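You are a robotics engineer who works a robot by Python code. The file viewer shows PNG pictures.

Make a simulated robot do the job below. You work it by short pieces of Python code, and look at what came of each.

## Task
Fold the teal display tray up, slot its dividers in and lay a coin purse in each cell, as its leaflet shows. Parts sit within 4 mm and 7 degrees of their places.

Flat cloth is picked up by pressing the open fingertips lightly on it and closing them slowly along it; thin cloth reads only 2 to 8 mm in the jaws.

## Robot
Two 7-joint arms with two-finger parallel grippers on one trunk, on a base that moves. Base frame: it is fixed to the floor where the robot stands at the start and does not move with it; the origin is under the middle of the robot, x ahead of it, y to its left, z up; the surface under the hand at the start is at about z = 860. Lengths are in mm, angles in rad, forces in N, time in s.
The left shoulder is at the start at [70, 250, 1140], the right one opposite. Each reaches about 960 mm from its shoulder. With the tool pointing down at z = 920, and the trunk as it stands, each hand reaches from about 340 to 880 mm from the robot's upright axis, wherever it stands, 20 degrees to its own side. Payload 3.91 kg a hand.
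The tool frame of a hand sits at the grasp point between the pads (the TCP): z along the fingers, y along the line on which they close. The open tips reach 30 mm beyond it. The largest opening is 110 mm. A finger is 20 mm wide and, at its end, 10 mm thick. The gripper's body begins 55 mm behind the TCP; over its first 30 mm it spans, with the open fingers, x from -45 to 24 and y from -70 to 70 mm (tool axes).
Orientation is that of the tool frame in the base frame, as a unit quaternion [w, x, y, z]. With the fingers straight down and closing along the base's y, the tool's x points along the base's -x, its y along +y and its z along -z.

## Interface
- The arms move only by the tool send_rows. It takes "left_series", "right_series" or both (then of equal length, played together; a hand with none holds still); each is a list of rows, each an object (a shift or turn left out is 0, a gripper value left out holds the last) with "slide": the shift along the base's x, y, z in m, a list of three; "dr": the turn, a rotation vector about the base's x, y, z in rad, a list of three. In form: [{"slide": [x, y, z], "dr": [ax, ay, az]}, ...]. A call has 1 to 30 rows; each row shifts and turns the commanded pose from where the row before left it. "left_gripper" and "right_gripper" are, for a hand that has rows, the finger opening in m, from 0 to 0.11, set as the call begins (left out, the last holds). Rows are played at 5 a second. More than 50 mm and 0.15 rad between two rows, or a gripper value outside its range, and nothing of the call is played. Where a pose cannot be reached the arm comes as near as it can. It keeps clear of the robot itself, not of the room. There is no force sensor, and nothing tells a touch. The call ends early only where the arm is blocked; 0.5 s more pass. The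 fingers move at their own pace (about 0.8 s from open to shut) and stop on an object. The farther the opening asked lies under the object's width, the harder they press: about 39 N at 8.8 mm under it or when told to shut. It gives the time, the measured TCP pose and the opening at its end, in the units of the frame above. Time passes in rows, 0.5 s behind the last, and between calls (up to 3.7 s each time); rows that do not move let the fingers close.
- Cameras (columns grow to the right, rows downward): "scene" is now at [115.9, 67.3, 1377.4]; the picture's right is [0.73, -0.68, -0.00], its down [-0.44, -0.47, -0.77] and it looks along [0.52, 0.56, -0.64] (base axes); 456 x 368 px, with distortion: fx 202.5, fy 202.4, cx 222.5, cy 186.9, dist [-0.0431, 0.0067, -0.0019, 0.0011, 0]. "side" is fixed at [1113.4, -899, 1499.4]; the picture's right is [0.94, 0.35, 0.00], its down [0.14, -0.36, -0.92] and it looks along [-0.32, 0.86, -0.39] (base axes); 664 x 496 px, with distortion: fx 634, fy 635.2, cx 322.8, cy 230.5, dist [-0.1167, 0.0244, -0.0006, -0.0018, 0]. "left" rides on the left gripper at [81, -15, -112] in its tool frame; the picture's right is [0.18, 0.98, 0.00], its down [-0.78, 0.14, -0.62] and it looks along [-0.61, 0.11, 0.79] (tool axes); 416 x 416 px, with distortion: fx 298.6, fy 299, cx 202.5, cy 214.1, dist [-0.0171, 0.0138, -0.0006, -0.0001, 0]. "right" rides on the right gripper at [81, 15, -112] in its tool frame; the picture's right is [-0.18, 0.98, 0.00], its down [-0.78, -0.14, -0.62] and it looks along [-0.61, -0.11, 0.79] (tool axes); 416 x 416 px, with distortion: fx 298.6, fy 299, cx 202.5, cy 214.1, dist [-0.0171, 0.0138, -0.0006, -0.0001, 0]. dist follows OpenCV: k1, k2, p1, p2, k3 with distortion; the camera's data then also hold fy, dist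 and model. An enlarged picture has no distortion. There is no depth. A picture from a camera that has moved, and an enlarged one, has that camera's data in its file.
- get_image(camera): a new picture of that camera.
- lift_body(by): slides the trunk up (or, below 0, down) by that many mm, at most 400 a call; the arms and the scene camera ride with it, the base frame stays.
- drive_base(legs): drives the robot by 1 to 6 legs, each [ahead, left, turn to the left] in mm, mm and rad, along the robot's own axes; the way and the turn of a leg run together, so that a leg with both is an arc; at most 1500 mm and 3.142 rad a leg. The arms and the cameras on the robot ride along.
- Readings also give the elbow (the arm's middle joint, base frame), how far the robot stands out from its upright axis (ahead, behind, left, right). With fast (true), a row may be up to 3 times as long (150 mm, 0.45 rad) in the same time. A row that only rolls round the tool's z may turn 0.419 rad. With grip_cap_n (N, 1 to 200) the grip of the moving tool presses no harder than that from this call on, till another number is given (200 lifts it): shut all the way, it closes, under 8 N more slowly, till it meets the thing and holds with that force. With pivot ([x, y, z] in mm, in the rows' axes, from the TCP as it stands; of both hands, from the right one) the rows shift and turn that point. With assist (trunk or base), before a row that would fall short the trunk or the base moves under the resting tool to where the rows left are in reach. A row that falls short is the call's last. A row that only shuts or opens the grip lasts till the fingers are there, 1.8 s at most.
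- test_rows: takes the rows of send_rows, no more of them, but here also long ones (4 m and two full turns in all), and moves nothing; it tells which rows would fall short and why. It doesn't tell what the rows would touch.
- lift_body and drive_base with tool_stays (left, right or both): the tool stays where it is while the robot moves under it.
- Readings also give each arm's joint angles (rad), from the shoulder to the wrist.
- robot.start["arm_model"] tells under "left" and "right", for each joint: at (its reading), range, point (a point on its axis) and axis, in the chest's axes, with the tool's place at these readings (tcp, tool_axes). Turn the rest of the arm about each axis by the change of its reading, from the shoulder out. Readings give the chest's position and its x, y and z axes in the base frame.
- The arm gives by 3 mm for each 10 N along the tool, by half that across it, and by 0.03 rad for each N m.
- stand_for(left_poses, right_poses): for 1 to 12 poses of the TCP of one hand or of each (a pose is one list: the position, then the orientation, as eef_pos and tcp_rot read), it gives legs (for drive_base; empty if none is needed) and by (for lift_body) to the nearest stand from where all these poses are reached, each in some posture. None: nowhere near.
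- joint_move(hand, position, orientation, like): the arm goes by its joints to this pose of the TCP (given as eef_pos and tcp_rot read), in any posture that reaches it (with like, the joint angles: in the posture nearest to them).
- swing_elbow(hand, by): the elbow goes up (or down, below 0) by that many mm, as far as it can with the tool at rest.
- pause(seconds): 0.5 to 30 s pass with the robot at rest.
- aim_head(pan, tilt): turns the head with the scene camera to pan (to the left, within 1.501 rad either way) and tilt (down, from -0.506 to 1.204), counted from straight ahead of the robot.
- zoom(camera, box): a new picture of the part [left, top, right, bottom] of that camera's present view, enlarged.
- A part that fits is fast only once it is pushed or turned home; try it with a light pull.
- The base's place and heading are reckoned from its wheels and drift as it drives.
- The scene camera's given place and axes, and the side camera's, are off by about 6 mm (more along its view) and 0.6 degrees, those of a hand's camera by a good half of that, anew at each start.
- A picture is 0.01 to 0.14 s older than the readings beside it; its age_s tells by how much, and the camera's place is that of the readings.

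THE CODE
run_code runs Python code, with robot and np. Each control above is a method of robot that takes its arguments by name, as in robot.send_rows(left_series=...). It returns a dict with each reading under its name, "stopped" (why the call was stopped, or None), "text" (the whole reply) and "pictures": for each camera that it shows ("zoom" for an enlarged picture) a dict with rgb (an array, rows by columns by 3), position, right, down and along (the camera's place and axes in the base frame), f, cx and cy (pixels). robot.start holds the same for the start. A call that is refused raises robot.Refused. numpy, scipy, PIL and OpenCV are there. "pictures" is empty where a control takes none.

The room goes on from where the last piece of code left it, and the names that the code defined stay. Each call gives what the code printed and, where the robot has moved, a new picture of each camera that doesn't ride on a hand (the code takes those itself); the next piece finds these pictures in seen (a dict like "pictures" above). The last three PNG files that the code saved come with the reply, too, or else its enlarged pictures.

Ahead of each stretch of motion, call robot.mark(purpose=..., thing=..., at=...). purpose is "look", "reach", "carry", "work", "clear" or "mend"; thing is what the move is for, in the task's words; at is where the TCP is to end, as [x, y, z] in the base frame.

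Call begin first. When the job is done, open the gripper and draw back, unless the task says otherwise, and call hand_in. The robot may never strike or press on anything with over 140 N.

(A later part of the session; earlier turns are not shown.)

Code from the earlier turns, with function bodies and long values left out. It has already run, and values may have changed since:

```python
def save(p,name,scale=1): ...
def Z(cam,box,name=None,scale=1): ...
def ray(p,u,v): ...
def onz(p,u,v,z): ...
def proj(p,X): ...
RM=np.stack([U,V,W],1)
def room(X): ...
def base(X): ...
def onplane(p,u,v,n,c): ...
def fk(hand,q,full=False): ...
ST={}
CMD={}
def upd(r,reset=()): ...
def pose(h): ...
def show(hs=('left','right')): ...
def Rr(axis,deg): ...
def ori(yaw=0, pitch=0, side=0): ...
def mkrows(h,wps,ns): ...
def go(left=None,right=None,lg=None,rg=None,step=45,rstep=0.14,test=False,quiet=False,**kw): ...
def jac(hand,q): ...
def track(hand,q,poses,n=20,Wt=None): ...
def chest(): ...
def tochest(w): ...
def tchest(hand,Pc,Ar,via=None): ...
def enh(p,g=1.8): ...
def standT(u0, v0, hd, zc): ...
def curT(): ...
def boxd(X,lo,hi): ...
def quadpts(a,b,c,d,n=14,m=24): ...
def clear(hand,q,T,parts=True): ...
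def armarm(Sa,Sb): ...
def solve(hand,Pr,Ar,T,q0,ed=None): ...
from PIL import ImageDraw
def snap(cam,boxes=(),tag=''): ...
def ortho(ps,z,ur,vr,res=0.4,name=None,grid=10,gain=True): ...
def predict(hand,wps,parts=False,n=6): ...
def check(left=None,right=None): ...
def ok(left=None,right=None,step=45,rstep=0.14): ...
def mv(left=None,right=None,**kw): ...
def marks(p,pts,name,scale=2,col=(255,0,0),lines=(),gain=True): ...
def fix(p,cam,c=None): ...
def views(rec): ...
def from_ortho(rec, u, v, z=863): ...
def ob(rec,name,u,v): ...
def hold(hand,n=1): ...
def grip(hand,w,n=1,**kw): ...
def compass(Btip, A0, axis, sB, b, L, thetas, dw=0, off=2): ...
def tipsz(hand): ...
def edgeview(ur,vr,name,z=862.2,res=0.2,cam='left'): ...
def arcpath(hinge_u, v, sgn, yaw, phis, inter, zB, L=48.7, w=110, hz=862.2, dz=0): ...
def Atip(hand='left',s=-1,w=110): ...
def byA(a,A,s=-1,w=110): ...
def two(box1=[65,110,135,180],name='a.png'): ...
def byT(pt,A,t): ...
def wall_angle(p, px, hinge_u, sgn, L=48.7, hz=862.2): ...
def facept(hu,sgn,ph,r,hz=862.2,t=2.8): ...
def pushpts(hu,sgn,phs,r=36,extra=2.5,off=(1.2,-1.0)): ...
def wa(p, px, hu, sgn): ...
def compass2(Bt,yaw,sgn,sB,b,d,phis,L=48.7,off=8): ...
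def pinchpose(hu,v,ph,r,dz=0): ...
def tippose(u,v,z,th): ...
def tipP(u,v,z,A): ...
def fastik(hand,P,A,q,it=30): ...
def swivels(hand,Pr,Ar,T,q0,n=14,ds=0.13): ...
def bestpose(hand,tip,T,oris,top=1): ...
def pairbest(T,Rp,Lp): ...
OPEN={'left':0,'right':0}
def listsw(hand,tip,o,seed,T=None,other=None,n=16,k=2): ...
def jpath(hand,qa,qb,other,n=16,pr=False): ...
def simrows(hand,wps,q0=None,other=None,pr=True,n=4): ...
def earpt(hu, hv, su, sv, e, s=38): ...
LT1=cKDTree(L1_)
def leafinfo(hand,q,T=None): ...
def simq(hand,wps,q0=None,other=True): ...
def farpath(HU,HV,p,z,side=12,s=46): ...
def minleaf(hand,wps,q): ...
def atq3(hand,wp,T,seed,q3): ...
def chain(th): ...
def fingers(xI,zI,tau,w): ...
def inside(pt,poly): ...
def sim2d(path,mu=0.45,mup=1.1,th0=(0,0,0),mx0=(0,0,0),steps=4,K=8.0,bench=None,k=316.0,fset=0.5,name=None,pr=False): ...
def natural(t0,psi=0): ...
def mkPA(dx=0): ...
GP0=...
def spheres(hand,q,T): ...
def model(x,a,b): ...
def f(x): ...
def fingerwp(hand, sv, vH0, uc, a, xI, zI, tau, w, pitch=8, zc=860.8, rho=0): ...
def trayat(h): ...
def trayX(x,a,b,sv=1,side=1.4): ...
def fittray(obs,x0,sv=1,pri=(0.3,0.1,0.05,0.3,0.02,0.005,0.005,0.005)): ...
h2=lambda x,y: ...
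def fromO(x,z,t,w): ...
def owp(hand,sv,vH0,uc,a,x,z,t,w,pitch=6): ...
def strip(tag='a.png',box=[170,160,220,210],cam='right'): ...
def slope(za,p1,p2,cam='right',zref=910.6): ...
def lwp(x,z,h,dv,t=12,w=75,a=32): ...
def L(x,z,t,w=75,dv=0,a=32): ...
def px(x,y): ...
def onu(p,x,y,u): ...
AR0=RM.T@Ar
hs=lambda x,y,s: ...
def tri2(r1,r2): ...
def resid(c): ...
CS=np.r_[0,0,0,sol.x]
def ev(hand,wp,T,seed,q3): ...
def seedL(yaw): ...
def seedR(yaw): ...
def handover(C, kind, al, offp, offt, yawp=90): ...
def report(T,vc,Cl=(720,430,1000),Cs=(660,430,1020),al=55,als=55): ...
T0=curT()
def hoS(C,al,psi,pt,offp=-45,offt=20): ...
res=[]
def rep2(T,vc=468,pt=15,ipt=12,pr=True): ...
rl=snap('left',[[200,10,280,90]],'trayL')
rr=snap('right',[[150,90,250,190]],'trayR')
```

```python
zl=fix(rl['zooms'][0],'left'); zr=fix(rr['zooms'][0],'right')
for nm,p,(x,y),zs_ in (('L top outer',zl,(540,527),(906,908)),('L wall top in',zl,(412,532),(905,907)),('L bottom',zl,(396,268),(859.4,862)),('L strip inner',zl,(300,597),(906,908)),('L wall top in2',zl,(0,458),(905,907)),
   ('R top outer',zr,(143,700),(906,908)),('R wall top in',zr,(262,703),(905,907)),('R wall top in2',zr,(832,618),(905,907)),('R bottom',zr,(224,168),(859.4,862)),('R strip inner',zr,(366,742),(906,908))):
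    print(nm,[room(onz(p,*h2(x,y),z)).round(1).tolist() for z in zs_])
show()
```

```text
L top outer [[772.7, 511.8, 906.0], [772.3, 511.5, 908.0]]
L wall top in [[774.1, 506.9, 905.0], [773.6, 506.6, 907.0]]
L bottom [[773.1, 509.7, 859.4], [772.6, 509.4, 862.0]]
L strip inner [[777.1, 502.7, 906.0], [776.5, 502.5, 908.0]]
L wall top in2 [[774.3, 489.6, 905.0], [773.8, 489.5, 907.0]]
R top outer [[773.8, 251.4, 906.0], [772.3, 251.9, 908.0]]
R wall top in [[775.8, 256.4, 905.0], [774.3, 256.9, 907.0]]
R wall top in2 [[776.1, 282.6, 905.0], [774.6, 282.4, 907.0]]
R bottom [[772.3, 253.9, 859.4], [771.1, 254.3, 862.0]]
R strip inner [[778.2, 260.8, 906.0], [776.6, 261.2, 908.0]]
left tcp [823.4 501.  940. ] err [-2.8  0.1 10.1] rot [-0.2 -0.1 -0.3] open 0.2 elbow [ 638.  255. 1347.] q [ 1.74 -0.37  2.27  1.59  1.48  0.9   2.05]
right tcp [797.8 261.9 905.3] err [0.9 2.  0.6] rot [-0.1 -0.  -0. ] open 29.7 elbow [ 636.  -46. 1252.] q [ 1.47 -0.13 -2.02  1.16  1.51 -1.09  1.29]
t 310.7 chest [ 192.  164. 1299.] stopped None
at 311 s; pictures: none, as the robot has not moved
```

```python
def hoL(C,al,offp,offt,depth=22,ins=5.5):
    # long divider: length along v, top edge toward +u before tilting
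    Rd=Rr([0,1,0],-al); w_,e,n=Rd.T
    Ap=Rd@ori(90,0,0); At=Rd@ori(-90,-90,0)
    return (np.array(C)+e*offp+n*(30-ins),Ap),(np.array(C)+e*offt+w_*(20-depth+30),At)
pL,tL=hoL((690,450,1010),55,-80,15); print(pL[0],tL[0],pL[1][:,2],tL[1][:,2])
PLc=room(CMD['left'][0]); ALc=RM.T@CMD['left'][1]
wait=(tL[0]-tL[1][:,2]*55+[0,8,0],tL[1])
wl=[(PLc+[0,0,40],ALc),(np.array([800,490,1030.]),ori(-35,-10,0)),wait]
OPEN['left']=30; OPEN['right']=30
q=simq('left',wl); simq('left',[tL],q)
PRc=room(CMD['right'][0]); print(PRc)
wr=[(np.array([PRc[0],342,PRc[2]]),AR0)]
q=simq('right',wr)
Ap=ori(93,0,0)
wr2=[(np.array([PRc[0]-3,342,955]),AR0),(np.array([750,335,985.]),ori(45,4,0)),tipP(708,322,925,Ap),tipP(708,322,873,Ap),tipP(708,322,920,Ap),(np.array([690,350,1000.]),ori(91,25,0)),pL]
OPEN['right']=54; simq('right',wr2,q)
```

```text
[ 669.93  370.   1024.05] [ 706.06  465.   1032.94] [ 0.82  0.   -0.57] [-0.57  0.   -0.82]
   [826. 501. 970.] [ 1.78 -0.38  2.25  1.6   1.44  0.94  2.08] el [ 635.  248. 1364.] L1 191(3) L2 315(6) {'side': 47} aa 97
   [ 800.  490. 1030.] [ 1.86 -0.41  2.22  1.58  1.12  1.17  1.66] el [ 625.  239. 1393.] L1 216(3) L2 325(6) {} aa 109
   [ 738.  473. 1078.] [ 1.94 -0.38  2.33  1.54  0.7   1.46  0.89] el [ 620.  250. 1424.] L1 246(5) L2 329(7) {'side': 30, 'shelf': 42} aa 116
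   [ 706.  465. 1033.] [ 1.9  -0.41  2.37  1.64  0.75  1.35  0.86] el [ 620.  239. 1408.] L1 218(5) L2 315(7) {'side': 38} aa 103
[796.82 259.9  904.71]
   [797. 342. 905.] [ 1.4  -0.34 -2.    0.88  1.55 -1.14  1.22] el [ 615.   35. 1229.] L1 19(5) L2 169(11) {} aa 19
   [794. 342. 955.] [ 1.49 -0.31 -1.95  0.97  1.57 -1.19  1.25] el [ 623.   22. 1263.] L1 53(6) L2 177(11) {} aa -7
   [750. 335. 985.] [ 1.55 -0.24 -1.91  1.16  1.62 -1.24  0.56] el [ 631.   -2. 1286.] L1 69(6) L2 189(21) {} aa -27
   [708. 322. 955.] [ 1.51 -0.2  -1.92  1.28  1.61 -1.23 -0.21] el [ 634.  -19. 1268.] L1 41(7) L2 185(37) {} aa 7
   [708. 322. 903.] [ 1.43 -0.22 -1.98  1.21  1.57 -1.17 -0.23] el [ 628.  -10. 1236.] L1 8(6) L2 164(37) {} aa 46
   [708. 322. 950.] [ 1.5  -0.2  -1.93  1.27  1.61 -1.22 -0.21] el [ 633.  -19. 1265.] L1 38(7) L2 183(37) {} aa 10
   [ 690.  350. 1000.] [ 1.69 -0.3  -2.02  1.51  1.27 -1.19  0.28] el [ 624.   18. 1337.] L1 76(7) L2 255(35) {} aa -2
   [ 670.  370. 1024.] [ 1.8  -0.5  -2.16  1.62  0.9  -1.41  0.74] el [ 590.   93. 1366.] L1 108(37) L2 291(33) {} aa -4
at 311 s; pictures: none, as the robot has not moved
```

```python
for v_ in (322,340):
    for sd in (0,-8,-15):
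        A=Rr([0,0,1],3)@ori(90,0,sd)
        o=[]
        for q3 in (-1.95,-2.05):
            x=ev('right',tipP(708,v_,873,A),T0,seedR(90),q3); o.append((x[1][1:3].round(2).tolist(),leafinfo('right',x[1])))
        print(v_,sd,o)
def hoL(C,al,psi,offp,offt,sd=0,depth=22,ins=5.5):
    Rd=Rr([0,0,1],psi)@Rr([0,1,0],-al); w_,e,n=Rd.T
    Ap=Rd@ori(90,0,sd); At=Rd@ori(-90,-90,0)
    return (np.array(C)+e*offp-n*ins-Ap[:,2]*30,Ap),(np.array(C)+e*offt+w_*(20-depth+30),At)
for C,al,psi in (((690,440,1010),55,20),((690,430,1010),55,25),((720,430,1010),50,25),((720,420,1020),55,30)):
    p_,t_=hoL(C,al,psi,-62,15,-8)
    a=ev('right',p_,T0,seedR(90),-2.05); b=ev('left',t_,T0,seedL(-90),2.35)
    print(C,al,psi,a[1].round(2),b[1].round(2),{k:round(x) for k,x in a[3].items() if x<60},{k:round(x) for k,x in b[3].items() if x<60},round(min(armarm(a[2][:11],b[2]),armarm(a[2],b[2][:11]))),round(armarm(a[2],b[2])))
```

```text
322 0 [([-0.21, -1.93], 'L1 3(6) L2 164(37)'), ([-0.24, -2.04], 'L1 15(6) L2 164(37)')]
322 -8 [([-0.3, -1.97], 'L1 4(6) L2 184(37)'), ([-0.33, -2.07], 'L1 16(6) L2 184(37)')]
322 -15 [([-0.37, -1.95], 'L1 -1(5) L2 202(37)'), ([-0.4, -2.06], 'L1 14(5) L2 202(37)')]
340 0 [([-0.25, -1.93], 'L1 1(6) L2 176(37)'), ([-0.29, -2.03], 'L1 12(6) L2 176(37)')]
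340 -8 [([-0.35, -1.96], 'L1 7(5) L2 197(37)'), ([-0.38, -2.07], 'L1 21(6) L2 197(37)')]
340 -15 [([-0.42, -1.95], 'L1 -2(5) L2 216(37)'), ([-0.44, -2.06], 'L1 13(5) L2 216(37)')]
(690, 440, 1010) 55 20 [ 1.64 -0.35 -2.07  1.63  0.64 -1.39  0.41] [ 1.92 -0.35  2.38  1.67  0.87  1.41  1.07] {} {'side': 29} 81 29
(690, 430, 1010) 55 25 [ 1.63 -0.29 -2.07  1.68  0.57 -1.32  0.36] [ 1.89 -0.38  2.34  1.69  0.95  1.46  1.11] {'leaf': 50} {'side': 36} 81 29
(720, 430, 1010) 50 25 [ 1.65 -0.27 -2.04  1.59  0.69 -1.22  0.24] [ 1.84 -0.31  2.33  1.51  0.91  1.58  1.19] {'leaf': 52} {'side': 31} 70 29
(720, 420, 1020) 55 30 [ 1.63 -0.2  -2.04  1.66  0.52 -1.19  0.25] [ 1.9  -0.35  2.34  1.61  0.98  1.52  1.23] {'leaf': 36} {'side': 45} 81 29
at 311 s; pictures: none, as the robot has not moved
```

```python
q=np.array(ST['right_joint angles']); Sr,_=spheres('right',q,curT())
zs1=Z('side',[215,95,405,235]); zs1f=fix(zs1,'side',CS)
im=marks(zs1f,[base(x[:3]) for x in Sr[3:11]]+[base([621,150,1126])],None,1.6); d=ImageDraw.Draw(im)
for x in Sr[3:11]:
    X=base(x[:3]); c=(proj(zs1f,X)[0]+0.5)*1.6; r_=x[3]*zs1f['f']/((X-zs1f['position'])@zs1f['along'])*1.6
    d.ellipse([c[0]-r_,c[1]-r_,c[0]+r_,c[1]+r_],outline=(255,255,0))
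im.save('a.png')
zs2=fix(Z('scene',[215,120,445,240]),'scene')
im=marks(zs2,[base(x[:3]) for x in Sr[3:11]]+[base([621,150,1126])],None,2); d=ImageDraw.Draw(im)
for x in Sr[3:11]:
    X=base(x[:3]); c=(proj(zs2,X)[0]+0.5)*2; r_=x[3]*zs2['f']/((X-zs2['position'])@zs2['along'])*2
    d.ellipse([c[0]-r_,c[1]-r_,c[0]+r_,c[1]+r_],outline=(255,255,0))
im.save('b.png'); print(Sr[3:11].round())
```

```text
[[ 636.  -48. 1251.   66.]
 [ 656.   -1. 1227.   54.]
 [ 676.   45. 1204.   54.]
 [ 696.   91. 1181.   54.]
 [ 716.  138. 1157.   54.]
 [ 742.  199. 1126.   54.]
 [ 769.  261. 1095.   52.]
 [ 777.  261. 1038.   46.]]
at 311 s; pictures: a.png, b.png
```

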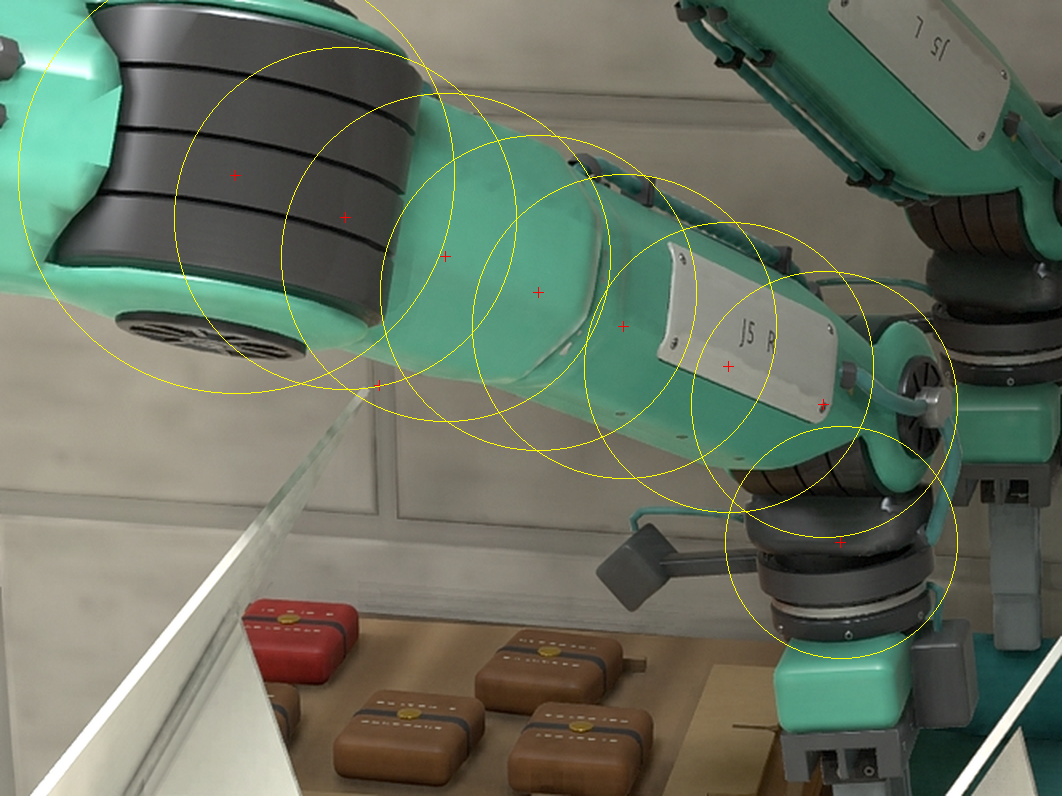

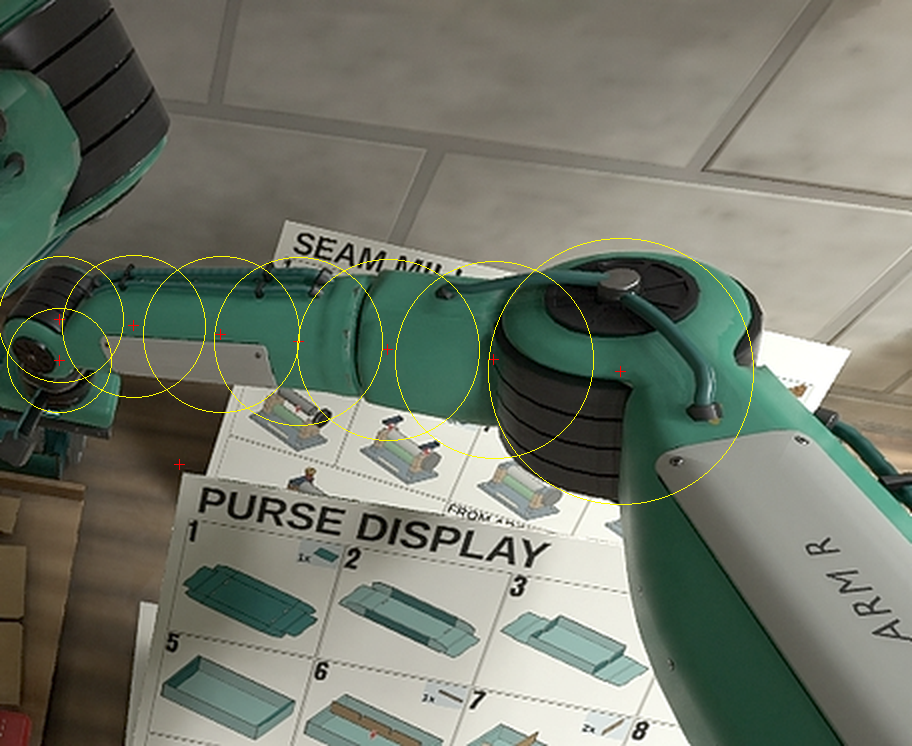

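```python
A_,B_=tri2(ray(zs2,*hs(182,474,2)),ray(zs1f,*hs(367,393,1.6))); print(room(A_).round(1),room(B_).round(1))
A2=room(onz(zs2,*hs(600,512,2),A_[2])); print('top edge further right',A2.round(1))
D1=LT1.data; print(D1.shape,D1[D1[:,2]>1120][[0,-1]].round(), D1[:,1].max())
def spheres(hand,q,T):
    P,A,pts,_=fk(hand,q,True); c,C=T; S=[]
    for t in (0.15,0.4,0.7): S.append([*(pts[1]+t*(pts[3]-pts[1])),62])
    S.append([*pts[3],68])
    for t in (0.15,0.3,0.45,0.6,0.8): S.append([*(pts[3]+t*(pts[5]-pts[3])),42])
    S.append([*pts[5],48]); S.append([*(pts[5]+0.3*(P-pts[5])),42])
    g=GP0.copy(); g[-6:-2,1]=np.sign(g[-6:-2,1])*(OPEN[hand]/2+5); g[-2:,1]=-15 if hand=='left' else 15
    S=np.array(S); G=np.c_[P+g[:,:3]@A.T,g[:,3]]; S=np.vstack([S,G])
    Sr=S.copy(); Sr[:,:3]=c+S[:,:3]@C.T
    return Sr,S
def foreclear(q,T=None):
    c,C=T or curT(); P,A,pts,_=fk('right',q,True); X=np.array([c+C@(pts[3]+t*(pts[5]-pts[3])) for t in np.linspace(0,1,30)])
    return round(LT1.query(X)[0].min()-40),round(LT1.query(X[0])[0]-68)
for nm,tip,yw in (('S1',(530,322,871),2),('S1',(545,322,871),2),('S2',(548,260,872),12)):
    for pt in (0,6,10,15):
        A=Rr([0,0,1],yw)@ori(0,pt,0); o=[]
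        for q3 in (-1.95,-2.05):
            x=ev('right',tipP(*tip,A),T0,seedR(0),q3); o.append((x[1][2].round(2),foreclear(x[1])))
        print(nm,tip,pt,o)
for q3 in (-1.95,-2.05):
    x=ev('right',tipP(708,322,873,ori(93,0,0)),T0,seedR(90),q3); print(x[1][2],foreclear(x[1]))
```

```text
[ 616.1  147.6 1122.8] [ 616.9  148.  1123.3]
top edge further right [ 652.4 -108.8 1122.8]
(1500, 3) [[ 621.  150. 1126.]
 [ 638. -270. 1126.]] 150.00000000000003
S1 (530, 322, 871) 0 [(np.float64(-1.97), (11, 18)), (np.float64(-2.05), (23, 56))]
S1 (530, 322, 871) 6 [(np.float64(-1.97), (16, 10)), (np.float64(-2.05), (28, 48))]
S1 (530, 322, 871) 10 [(np.float64(-1.96), (14, -3)), (np.float64(-2.03), (29, 35))]
S1 (530, 322, 871) 15 [(np.float64(-1.95), (7, -18)), (np.float64(-2.06), (35, 38))]
S1 (545, 322, 871) 0 [(np.float64(-1.96), (5, 19)), (np.float64(-2.05), (17, 56))]
S1 (545, 322, 871) 6 [(np.float64(-1.96), (11, 11)), (np.float64(-2.04), (22, 49))]
S1 (545, 322, 871) 10 [(np.float64(-1.95), (11, -1)), (np.float64(-2.07), (30, 56))]
S1 (545, 322, 871) 15 [(np.float64(-1.94), (7, -16)), (np.float64(-2.06), (31, 40))]
S2 (548, 260, 872) 0 [(np.float64(-1.95), (1, 13)), (np.float64(-2.04), (6, 51))]
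S2 (548, 260, 872) 6 [(np.float64(-1.95), (7, 4)), (np.float64(-2.04), (16, 43))]
S2 (548, 260, 872) 10 [(np.float64(-1.94), (6, -9)), (np.float64(-2.07), (24, 50))]
S2 (548, 260, 872) 15 [(np.float64(-1.93), (1, -25)), (np.float64(-2.06), (25, 33))]
-1.933182203330878 (17, 31)
-2.0397660976105922 (27, 58)
at 311 s; pictures: none, as the robot has not moved
```

```python
pL,tL=hoL((700,432,1010),55,24,-78,15,0)
wait=(tL[0]-tL[1][:,2]*50+[0,10,0],tL[1]); print(pL[0].round(),tL[0].round(),wait[0].round())
wl=[(PLc+[0,0,45],ALc),(np.array([795,497,1030.]),ori(-30,-12,0)),wait]
wr=[(PRc,AR0),(np.array([PRc[0],285,PRc[2]]),AR0),(np.array([PRc[0],342,PRc[2]]),AR0)]
OPEN['left']=20; OPEN['right']=10
q=simq('left',wl); simq('left',[tL],q); check(wl,wr)
print(ok(wl,wr,30,0.14))
```

```text
[ 713.  353. 1024.] [ 709.  452. 1033.] [ 735.  474. 1074.]
   [826. 501. 975.] [ 1.78 -0.39  2.25  1.61  1.43  0.95  2.08] el [ 634.  247. 1367.] L1 192(3) L2 328(6) {'side': 47} aa 103
   [ 795.  497. 1030.] [ 1.85 -0.4   2.21  1.57  1.1   1.19  1.75] el [ 628.  244. 1390.] L1 212(3) L2 339(6) {} aa 119
   [ 735.  474. 1074.] [ 1.95 -0.29  2.34  1.56  0.84  1.52  1.17] el [ 631.  284. 1432.] L1 265(3) L2 368(31) {'side': 13} aa 141
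   [ 709.  452. 1033.] [ 1.92 -0.33  2.39  1.65  0.9   1.43  1.14] el [ 629.  266. 1417.] L1 245(3) L2 345(31) {'side': 35} aa 114
left q_end [ 1.96 -0.29  2.35  1.56  0.84  1.52  1.17] {'side': 13}
right q_end [ 1.4  -0.34 -2.    0.88  1.55 -1.14  1.22] {'leaf': 32}
arm-arm 64
True
at 311 s; pictures: scene, side
```

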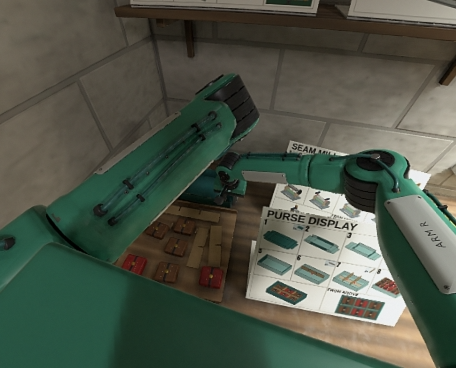

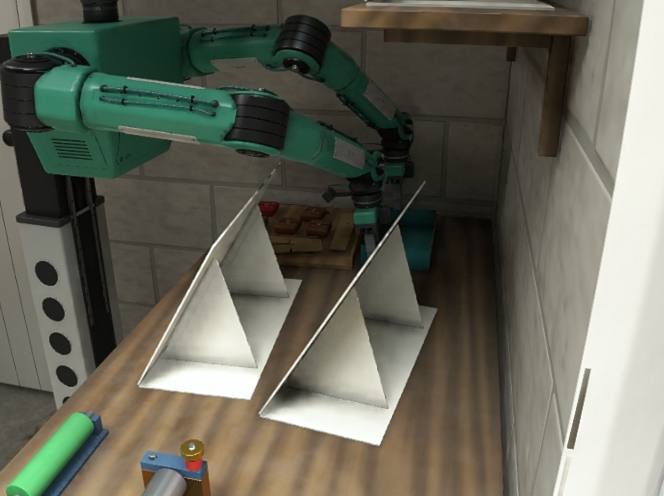

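```python
wait=(tL[0]-tL[1][:,2]*50,tL[1])
wl=[(PLc+[0,2,45],ALc,14),(np.array([795,497,1030.]),ori(-30,-12,-5)),wait]
wr=[(PRc+[0,-2,0],AR0),(np.array([PRc[0],290,PRc[2]+1]),AR0),(np.array([PRc[0],342,PRc[2]+1]),AR0)]
check(wl,wr)
robot.mark(purpose='carry',thing='display tray',at=list(base(wr[-1][0])))
mv(left=wl,right=wr,lg=26,rg=0,step=30,grip_cap_n=200)
Z('scene',[140,150,240,230],'a.png',2)
rl=snap('left',[],'wait'); save(enh(rl['full']),'b.png',2)
```

```text
left q_end [ 1.96 -0.31  2.35  1.57  0.85  1.52  1.18] {'side': 23}
right q_end [ 1.4  -0.34 -2.    0.88  1.55 -1.14  1.22] {'leaf': 32}
arm-arm 54
left tcp [ 733.   466.  1074.2] err [-1.8  2.1  0.3] rot [-0.2  0.3  0.1] open 26.2 elbow [ 623.  277. 1438.] q [ 1.97 -0.31  2.35  1.59  0.84  1.52  1.17]
right tcp [798.1 344.4 905.5] err [ 1.3  2.4 -0.2] rot [-0.3  0.1  0.2] open 8.6 elbow [ 614.   34. 1229.] q [ 1.41 -0.33 -1.98  0.89  1.53 -1.15  1.23]
t 314.9 chest [ 191.  167. 1299.] stopped None
at 315 s; pictures: scene, side, a.png, b.png
```

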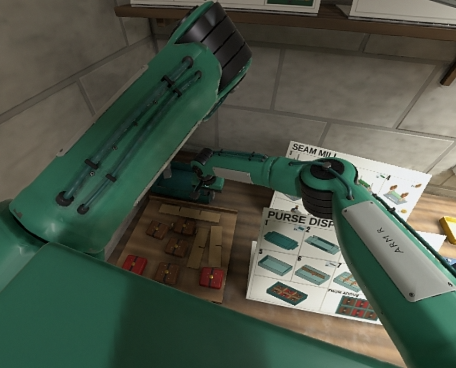

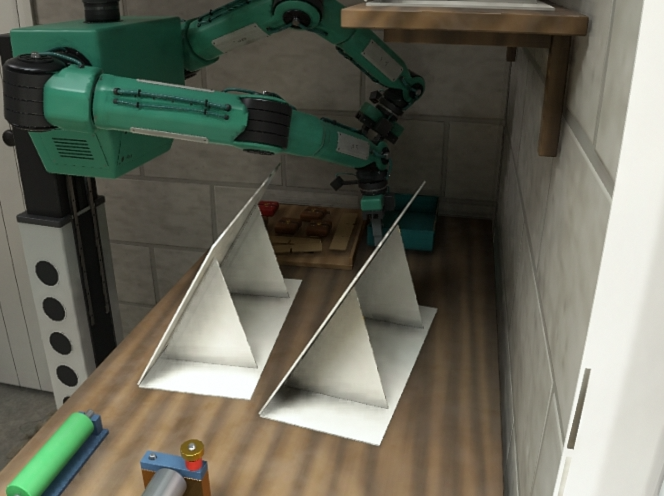

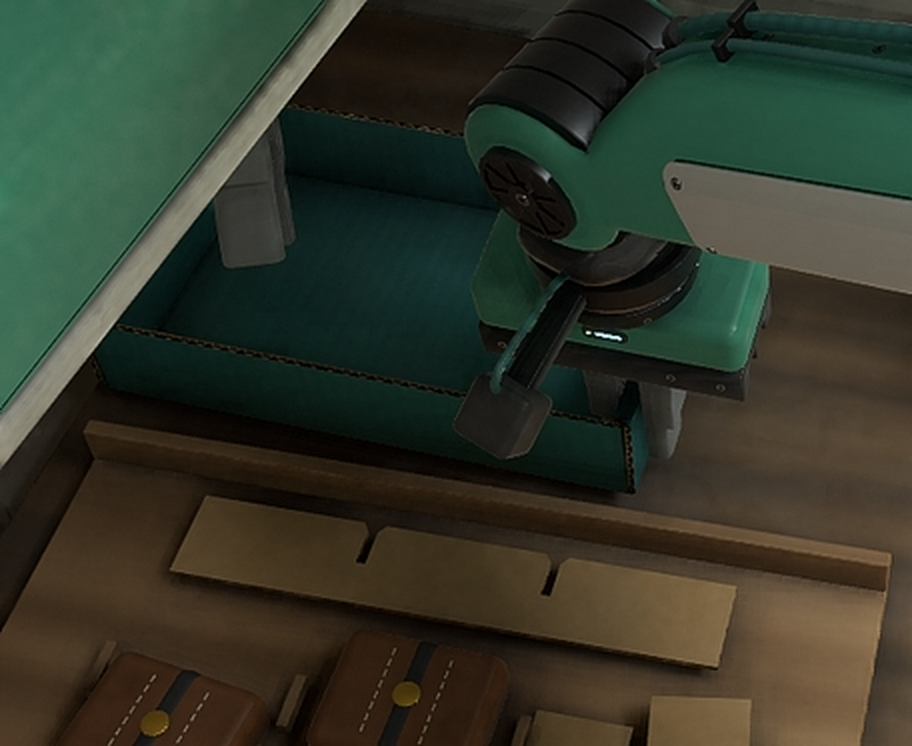

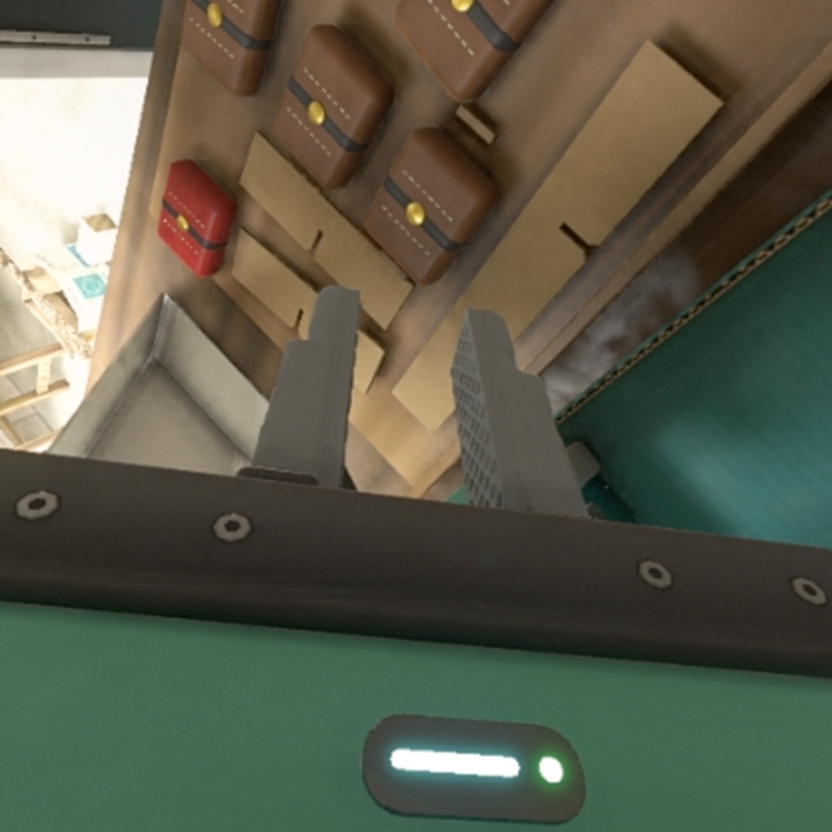

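```python
plf=fix(rl['full'],'left')
pts={'Lnear':(649,41),'Lfar':(723,104),'slot2':(562,226),'Rnear':(393,391),'Rfar':(432,431)}
PT={k:room(onz(plf,*h2(*x),881)) for k,x in pts.items()}
for k,x in PT.items(): print(k,x.round(1))
zq=fix(Z('scene',[140,150,240,230]),'scene')
for k,x in {'Lnear':(170,570),'Lfar':(206,496),'slot2':(361,561),'slot1':(547,594),'Rnear':(718,666),'Rfar':(737,587)}.items(): print('scene',k,room(onz(zq,*h2(*x),881)).round(1))
PRc=room(CMD['right'][0]); Ap=ori(93,0,0)
wr2=[(PRc+[0,0,48],AR0),(np.array([752,332,968.]),ori(45,4,0)),tipP(707.5,320,915,Ap)]
OPEN['right']=54; OPEN['left']=26; simq('right',wr2+[tipP(707.5,320,873,Ap)]); check(None,wr2)
```

```text
Lnear [678.6 515.4 881. ]
Lfar [718.1 517.7 881. ]
slot2 [702.5 438.4 881. ]
Rnear [691.4 278.8 881. ]
Rfar [729.4 280.9 881. ]
scene Lnear [677.2 517.2 881. ]
scene Lfar [716.6 519.4 881. ]
scene slot2 [701.6 441.2 881. ]
scene slot1 [705.5 359.8 881. ]
scene Rnear [689.8 281.6 881. ]
scene Rfar [728.8 283.7 881. ]
   [797. 342. 954.] [ 1.49 -0.3  -1.94  0.97  1.56 -1.19  1.24] el [ 623.   23. 1260.] L1 65(6) L2 176(11) {} aa 47
   [752. 332. 968.] [ 1.52 -0.23 -1.92  1.16  1.6  -1.23  0.55] el [ 631.   -3. 1274.] L1 70(6) L2 181(21) {} aa 48
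   [708. 320. 945.] [ 1.49 -0.19 -1.93  1.28  1.6  -1.22 -0.21] el [ 634.  -20. 1262.] L1 47(7) L2 180(37) {} aa 71
   [708. 320. 903.] [ 1.43 -0.21 -1.97  1.22  1.56 -1.17 -0.23] el [ 629.  -13. 1236.] L1 20(6) L2 163(37) {} aa 77
right q_end [ 1.49 -0.19 -1.93  1.28  1.6  -1.22 -0.21] {'leaf': 39}
arm-arm 46
at 315 s; pictures: 1029_zoom.png
```

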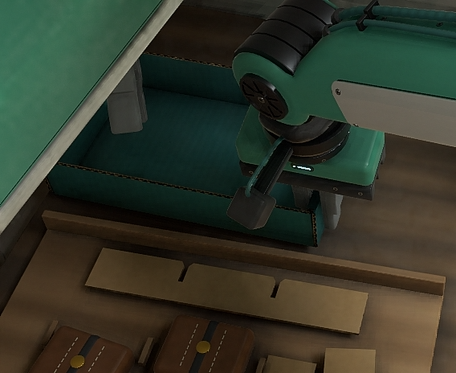

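```python
wr2=[(PRc+[0,0,48],AR0,24),(np.array([752,332,968.]),ori(45,4,0)),tipP(706.8,319,912,Ap)]
robot.mark(purpose='reach',thing='long divider',at=list(base(tipP(706.8,319,873,Ap)[0])))
mv(right=wr2,rg=54,step=30,rstep=0.14)
rr=snap('right',[[110,40,310,240]],'prepickL'); save(enh(rr['full']),'a.png',2)
Z('side',[235,110,345,200],'b.png',1.3)
```

```text
right tcp [706.6 321.1 943.6] err [-0.2  2.1  1.6] rot [0.2 0.2 0.3] open 54.1 elbow [ 636.  -24. 1262.] q [ 1.5  -0.18 -1.93  1.3   1.59 -1.22 -0.2 ]
t 318.3 chest [ 192.  165. 1296.] stopped None
at 318 s; pictures: scene, side, a.png, b.png
```

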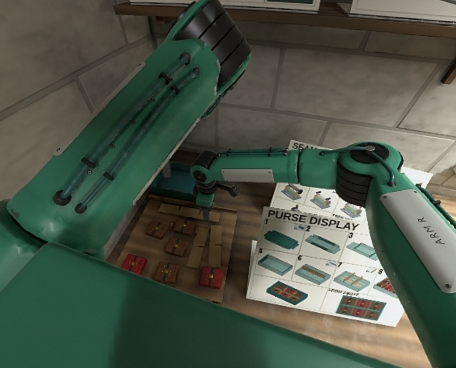

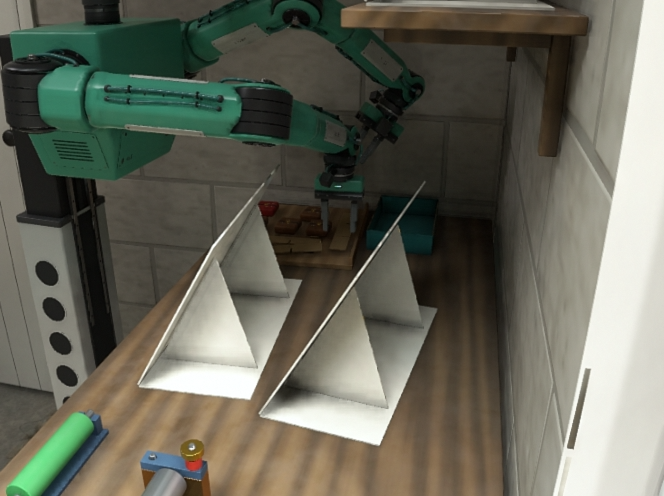

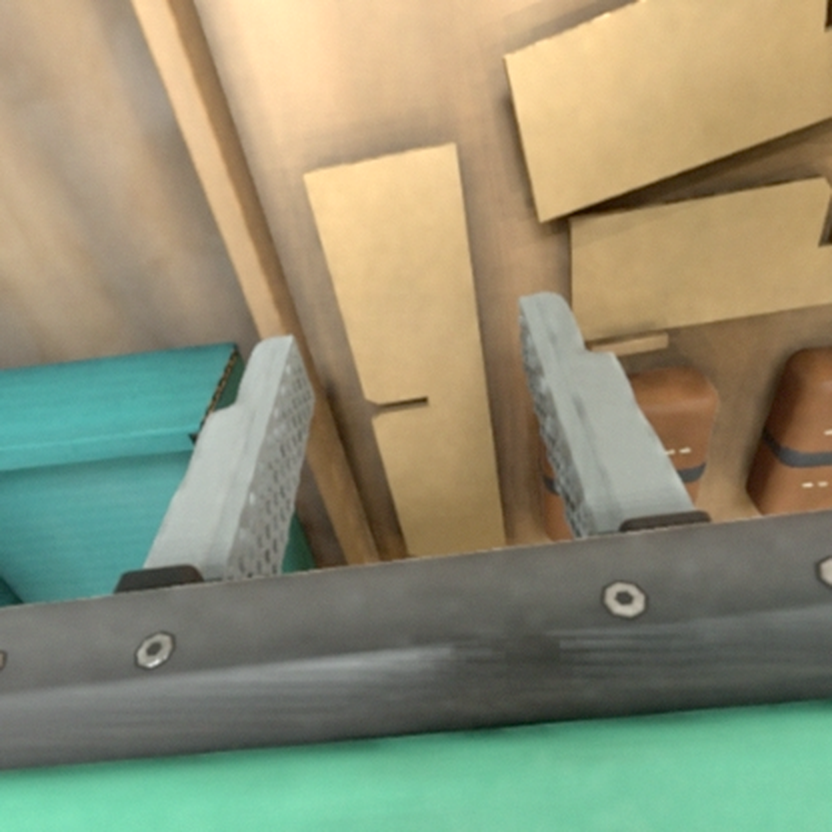

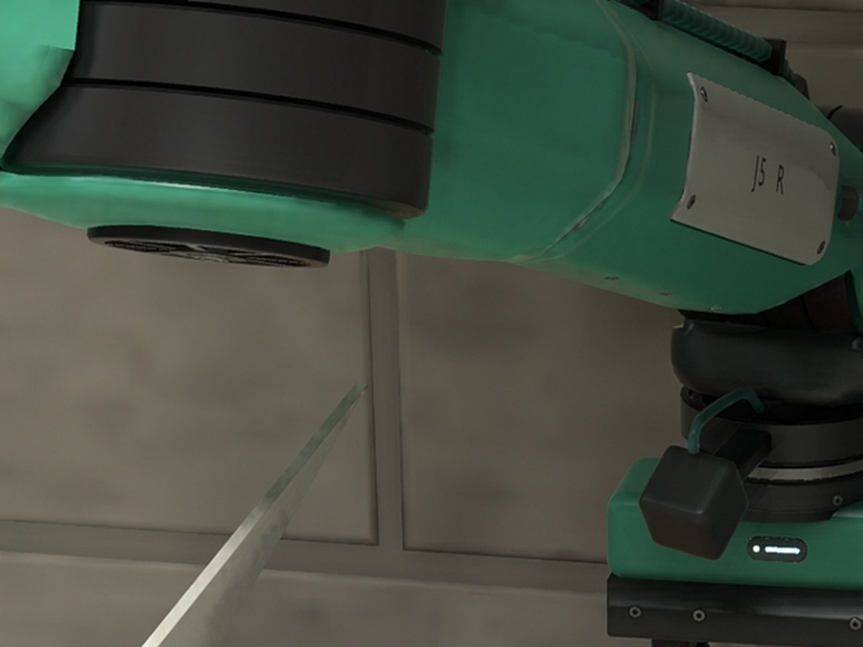

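```python
prf=fix(rr['full'],'right')
for k,x,z in (('Rfar',(305,176),881),('Rnear',(456,144),881),('slot1',(427,402),881),('near2',(505,545),881),('far2',(408,555),881),('rim in top',(165,0),890),('rim in top2',(352,490),890),('s2 fr',(505,58),883.4),('s2 fl',(541,222),883.4),('s1 fr',(571,218),873.4),('s1 slot',(818,246),873.4),('tray corner',(236,344),859.4)):
    print(k,room(onz(prf,*h2(*x),z)).round(1))
P,A=pose('right'); print(room(P+A@[0,0,30]))
```

```text
Rfar [731.7 283.6 881. ]
Rnear [691.8 280.8 881. ]
slot1 [707.4 360.2 881. ]
near2 [682.8 436.8 881. ]
far2 [723.4 438.  881. ]
rim in top [751.2 242.8 890. ]
rim in top2 [737.8 389.1 890. ]
s2 fr [679.3 263.2 883.4]
s2 fl [670.5 302.6 883.4]
s1 fr [660.1 306.3 873.4]
s1 slot [587.  323.7 873.4]
tray corner [773.3 342.  859.4]
[706.49 321.17 913.6 ]
at 318 s; pictures: none, as the robot has not moved
```

```python
mv(right=[tipP(708.6,319,885,Ap),(*tipP(708.6,319,872.6,Ap),7)],step=15)
grip('right',35,1)
rr=snap('right',[[110,40,310,240]],'pickL'); save(enh(rr['full']),'a.png',2)
Z('side',[235,110,345,200],'b.png',1.3)
```

```text
right tcp [707.6 319.9 920.8] err [-1.   0.9 18.2] rot [ 0.3 -2.2 -0.1] open 53.2 elbow [ 632.  -16. 1251.] q [ 1.46 -0.2  -1.97  1.26  1.54 -1.17 -0.18]
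t 319.4 chest [ 186.  163. 1301.] stopped None
right tcp [716.4 321.  920.1] err [ 7.8  2.  17.5] rot [ 0.4 -2.9 -0.1] open 37.0 elbow [ 632.  -19. 1248.] q [ 1.46 -0.2  -1.97  1.26  1.53 -1.17 -0.19]
t 320.2 chest [ 189.  165. 1300.] stopped None
at 320 s; pictures: scene, side, a.png, b.png
```

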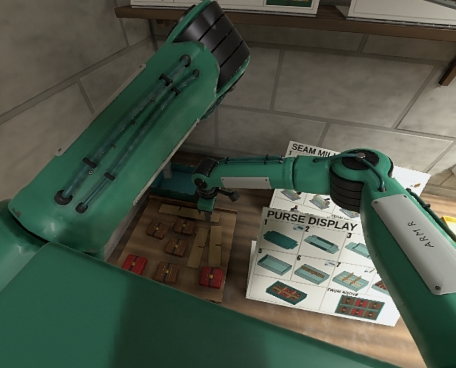

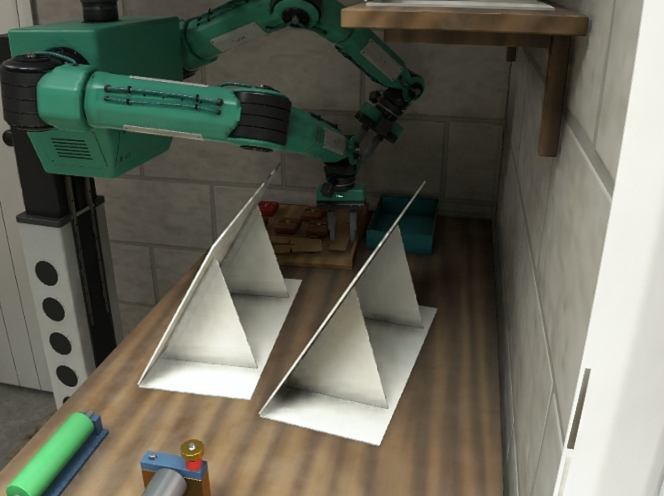

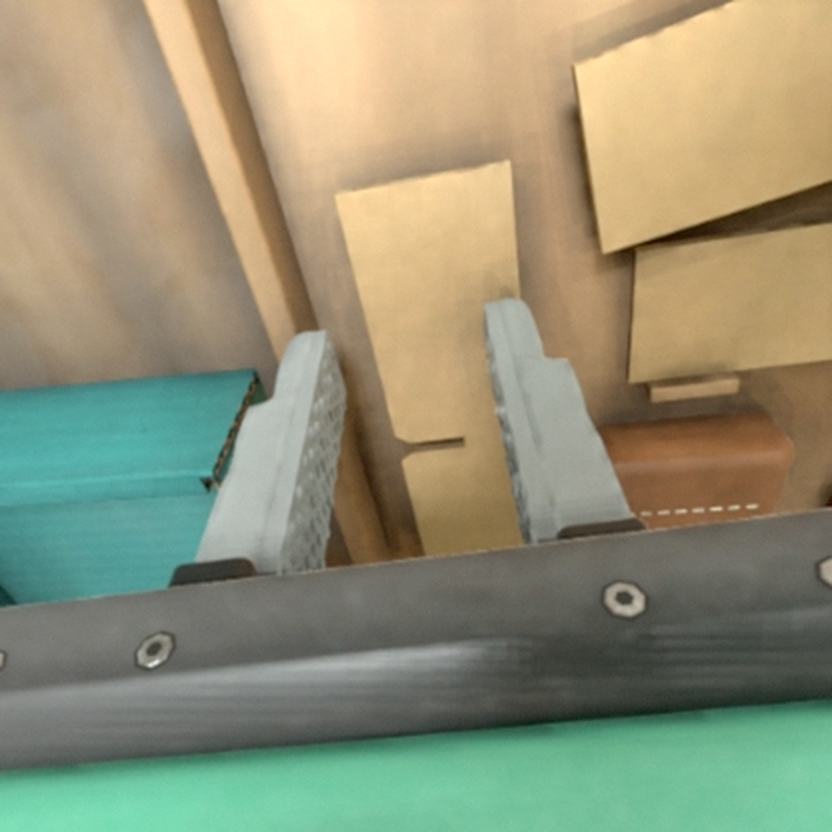

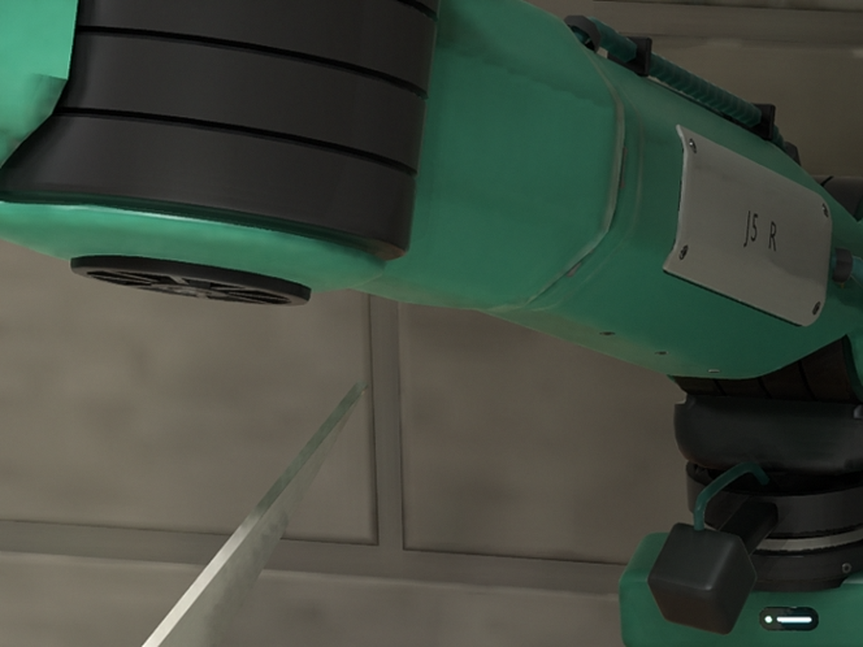

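```python
robot.mark(purpose='mend',thing='long divider',at=list(base(tipP(707,319,897,Ap)[0])))
mv(right=[tipP(716,320,880,Ap),tipP(716,320,896,Ap)],step=10)
rr=snap('right',[[120,90,280,250]],'pickL'); save(enh(rr['zooms'][0]),'a.png',2)
P,A=pose('right'); print(room(P+A@[0,0,30]))
```

```text
right tcp [716.7 322.2 926.6] err [0.7 2.2 0.6] rot [-0.1  0.1  0. ] open 35.1 elbow [ 628.  -14. 1253.] q [ 1.48 -0.21 -1.96  1.24  1.6  -1.19 -0.23]
t 322.0 chest [ 192.  167. 1296.] stopped None
[716.7 322.2 896.6]
at 322 s; pictures: scene, side, a.png
```

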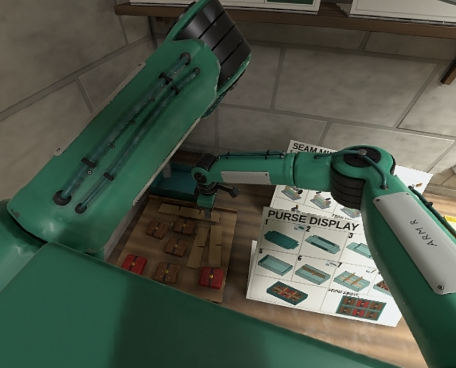

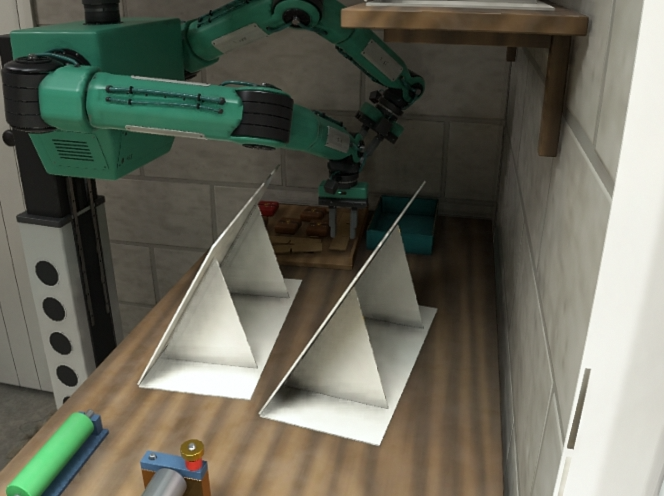

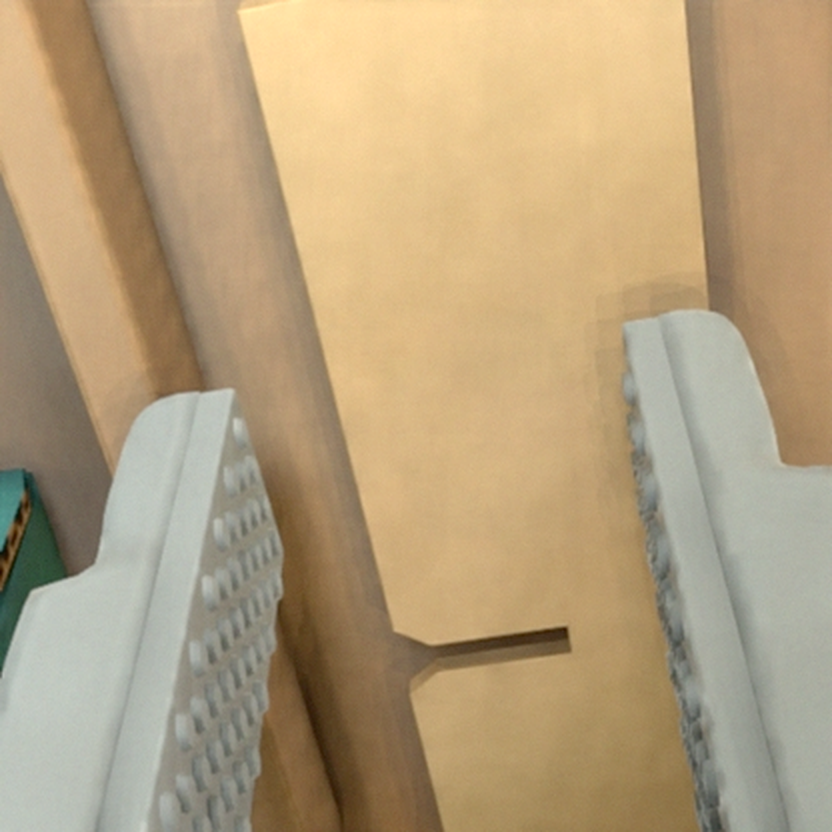

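```python
zf=fix(rr['zooms'][0],'right'); P,A=pose('right')
for k,x,z in (('rim top in',(30,0),890),('rim top in',(160,390),890),('rim bot in',(88,0),870.4),('rim bot in',(205,385),870.4),('far',(240,12),881),('far',(393,632),881),('near',(686,0),881),('near',(708,305),881),('slot end a',(567,627),881),('slot end b',(571,653),881),('chamfer a',(393,632),881),('chamfer a2',(432,645),881),('chamfer b',(410,693),881),('chamfer b2',(440,670),881)):
    print(k,room(onz(zf,*h2(*x),z)).round(1))
def intool(p,x,y,P,A,xt=10):
    X=onplane(p,*h2(x,y),A[:,0],A[:,0]@P+xt); return (A.T@(X-P))
for k,x in (('far pad tip',(233,389)),('far pad back',(199,393)),('far round',(150,405)),('far round2',(120,470)),('far step in',(96,565)),('far step out',(32,590)),('far body',(0,680)),('near pad tip',(624,323)),('near round',(720,315)),('near round2',(762,390)),('near step in',(780,464)),('near step out',(832,467))):
    print(k,intool(zf,*x,P,A).round(1))
print(ST['right_opening'])
```

```text
rim top in [748.2 277.1 890. ]
rim top in [746.1 315.4 890. ]
rim bot in [748.1 282.7 870.4]
rim bot in [746.  325.7 870.4]
far [732.  282.9 881. ]
far [728.4 355.9 881. ]
near [691.4 287.1 881. ]
near [690.  317.8 881. ]
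slot end a [707.6 357.9 881. ]
slot end b [707.4 362.  881. ]
chamfer a [728.4 355.9 881. ]
chamfer a2 [724.  358.5 881. ]
chamfer b [727.7 365.7 881. ]
chamfer b2 [723.6 362.5 881. ]
far pad tip [ 10.  -20.4  31. ]
far pad back [ 10.  -23.9  31.3]
far round [ 10.  -28.7  30.5]
far round2 [ 10.  -29.9  19. ]
far step in [ 10.  -29.5   4. ]
far step out [ 10.  -34.6   1.8]
far body [ 10.  -34.8  -9.9]
near pad tip [10.  17.5 31.2]
near round [10.  26.2 29.7]
near round2 [10.  27.7 15.1]
near step in [10.  27.1  3.4]
near step out [10.  30.9  1.8]
35.1
at 322 s; pictures: none, as the robot has not moved
```

```python
def err(h): return room(pose(h)[0]-CMD[h][0])
robot.mark(purpose='reach',thing='long divider',at=list(base(tipP(706.8,319,873,Ap)[0])))
mv(right=[tipP(706.8,319,897,Ap),tipP(706.8,319,884,Ap)],rg=48,step=5)
if err('right')[2]<3:
    mv(right=[tipP(706.8,319,872.6,Ap)],step=6)
    if err('right')[2]<3: grip('right',35,1)
rr=snap('right',[[110,40,310,240]],'pickL'); save(enh(rr['full']),'a.png',2)
Z('side',[235,110,345,200],'b.png',1.3)
```

```text
right tcp [708.2 320.3 914.5] err [1.4 1.3 0.5] rot [-0.1  0.1 -0.2] open 48.1 elbow [ 630.  -15. 1247.] q [ 1.46 -0.2  -1.97  1.25  1.58 -1.18 -0.21]
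t 323.3 chest [ 192.  167. 1296.] stopped None
right tcp [708.  321.4 901.9] err [ 1.2  2.4 -0.7] rot [0.  0.2 0.1] open 48.2 elbow [ 630.  -14. 1238.] q [ 1.44 -0.21 -1.98  1.24  1.57 -1.17 -0.21]
t 324.2 chest [ 192.  167. 1296.] stopped None
right tcp [708. 321. 902.] err [ 1.2  2.  -0.6] rot [-0.2  0.2 -0.2] open 39.3 elbow [ 628.  -14. 1240.] q [ 1.44 -0.21 -1.98  1.23  1.57 -1.18 -0.22]
t 324.9 chest [ 192.  167. 1296.] stopped None
at 325 s; pictures: scene, side, a.png, b.png
```

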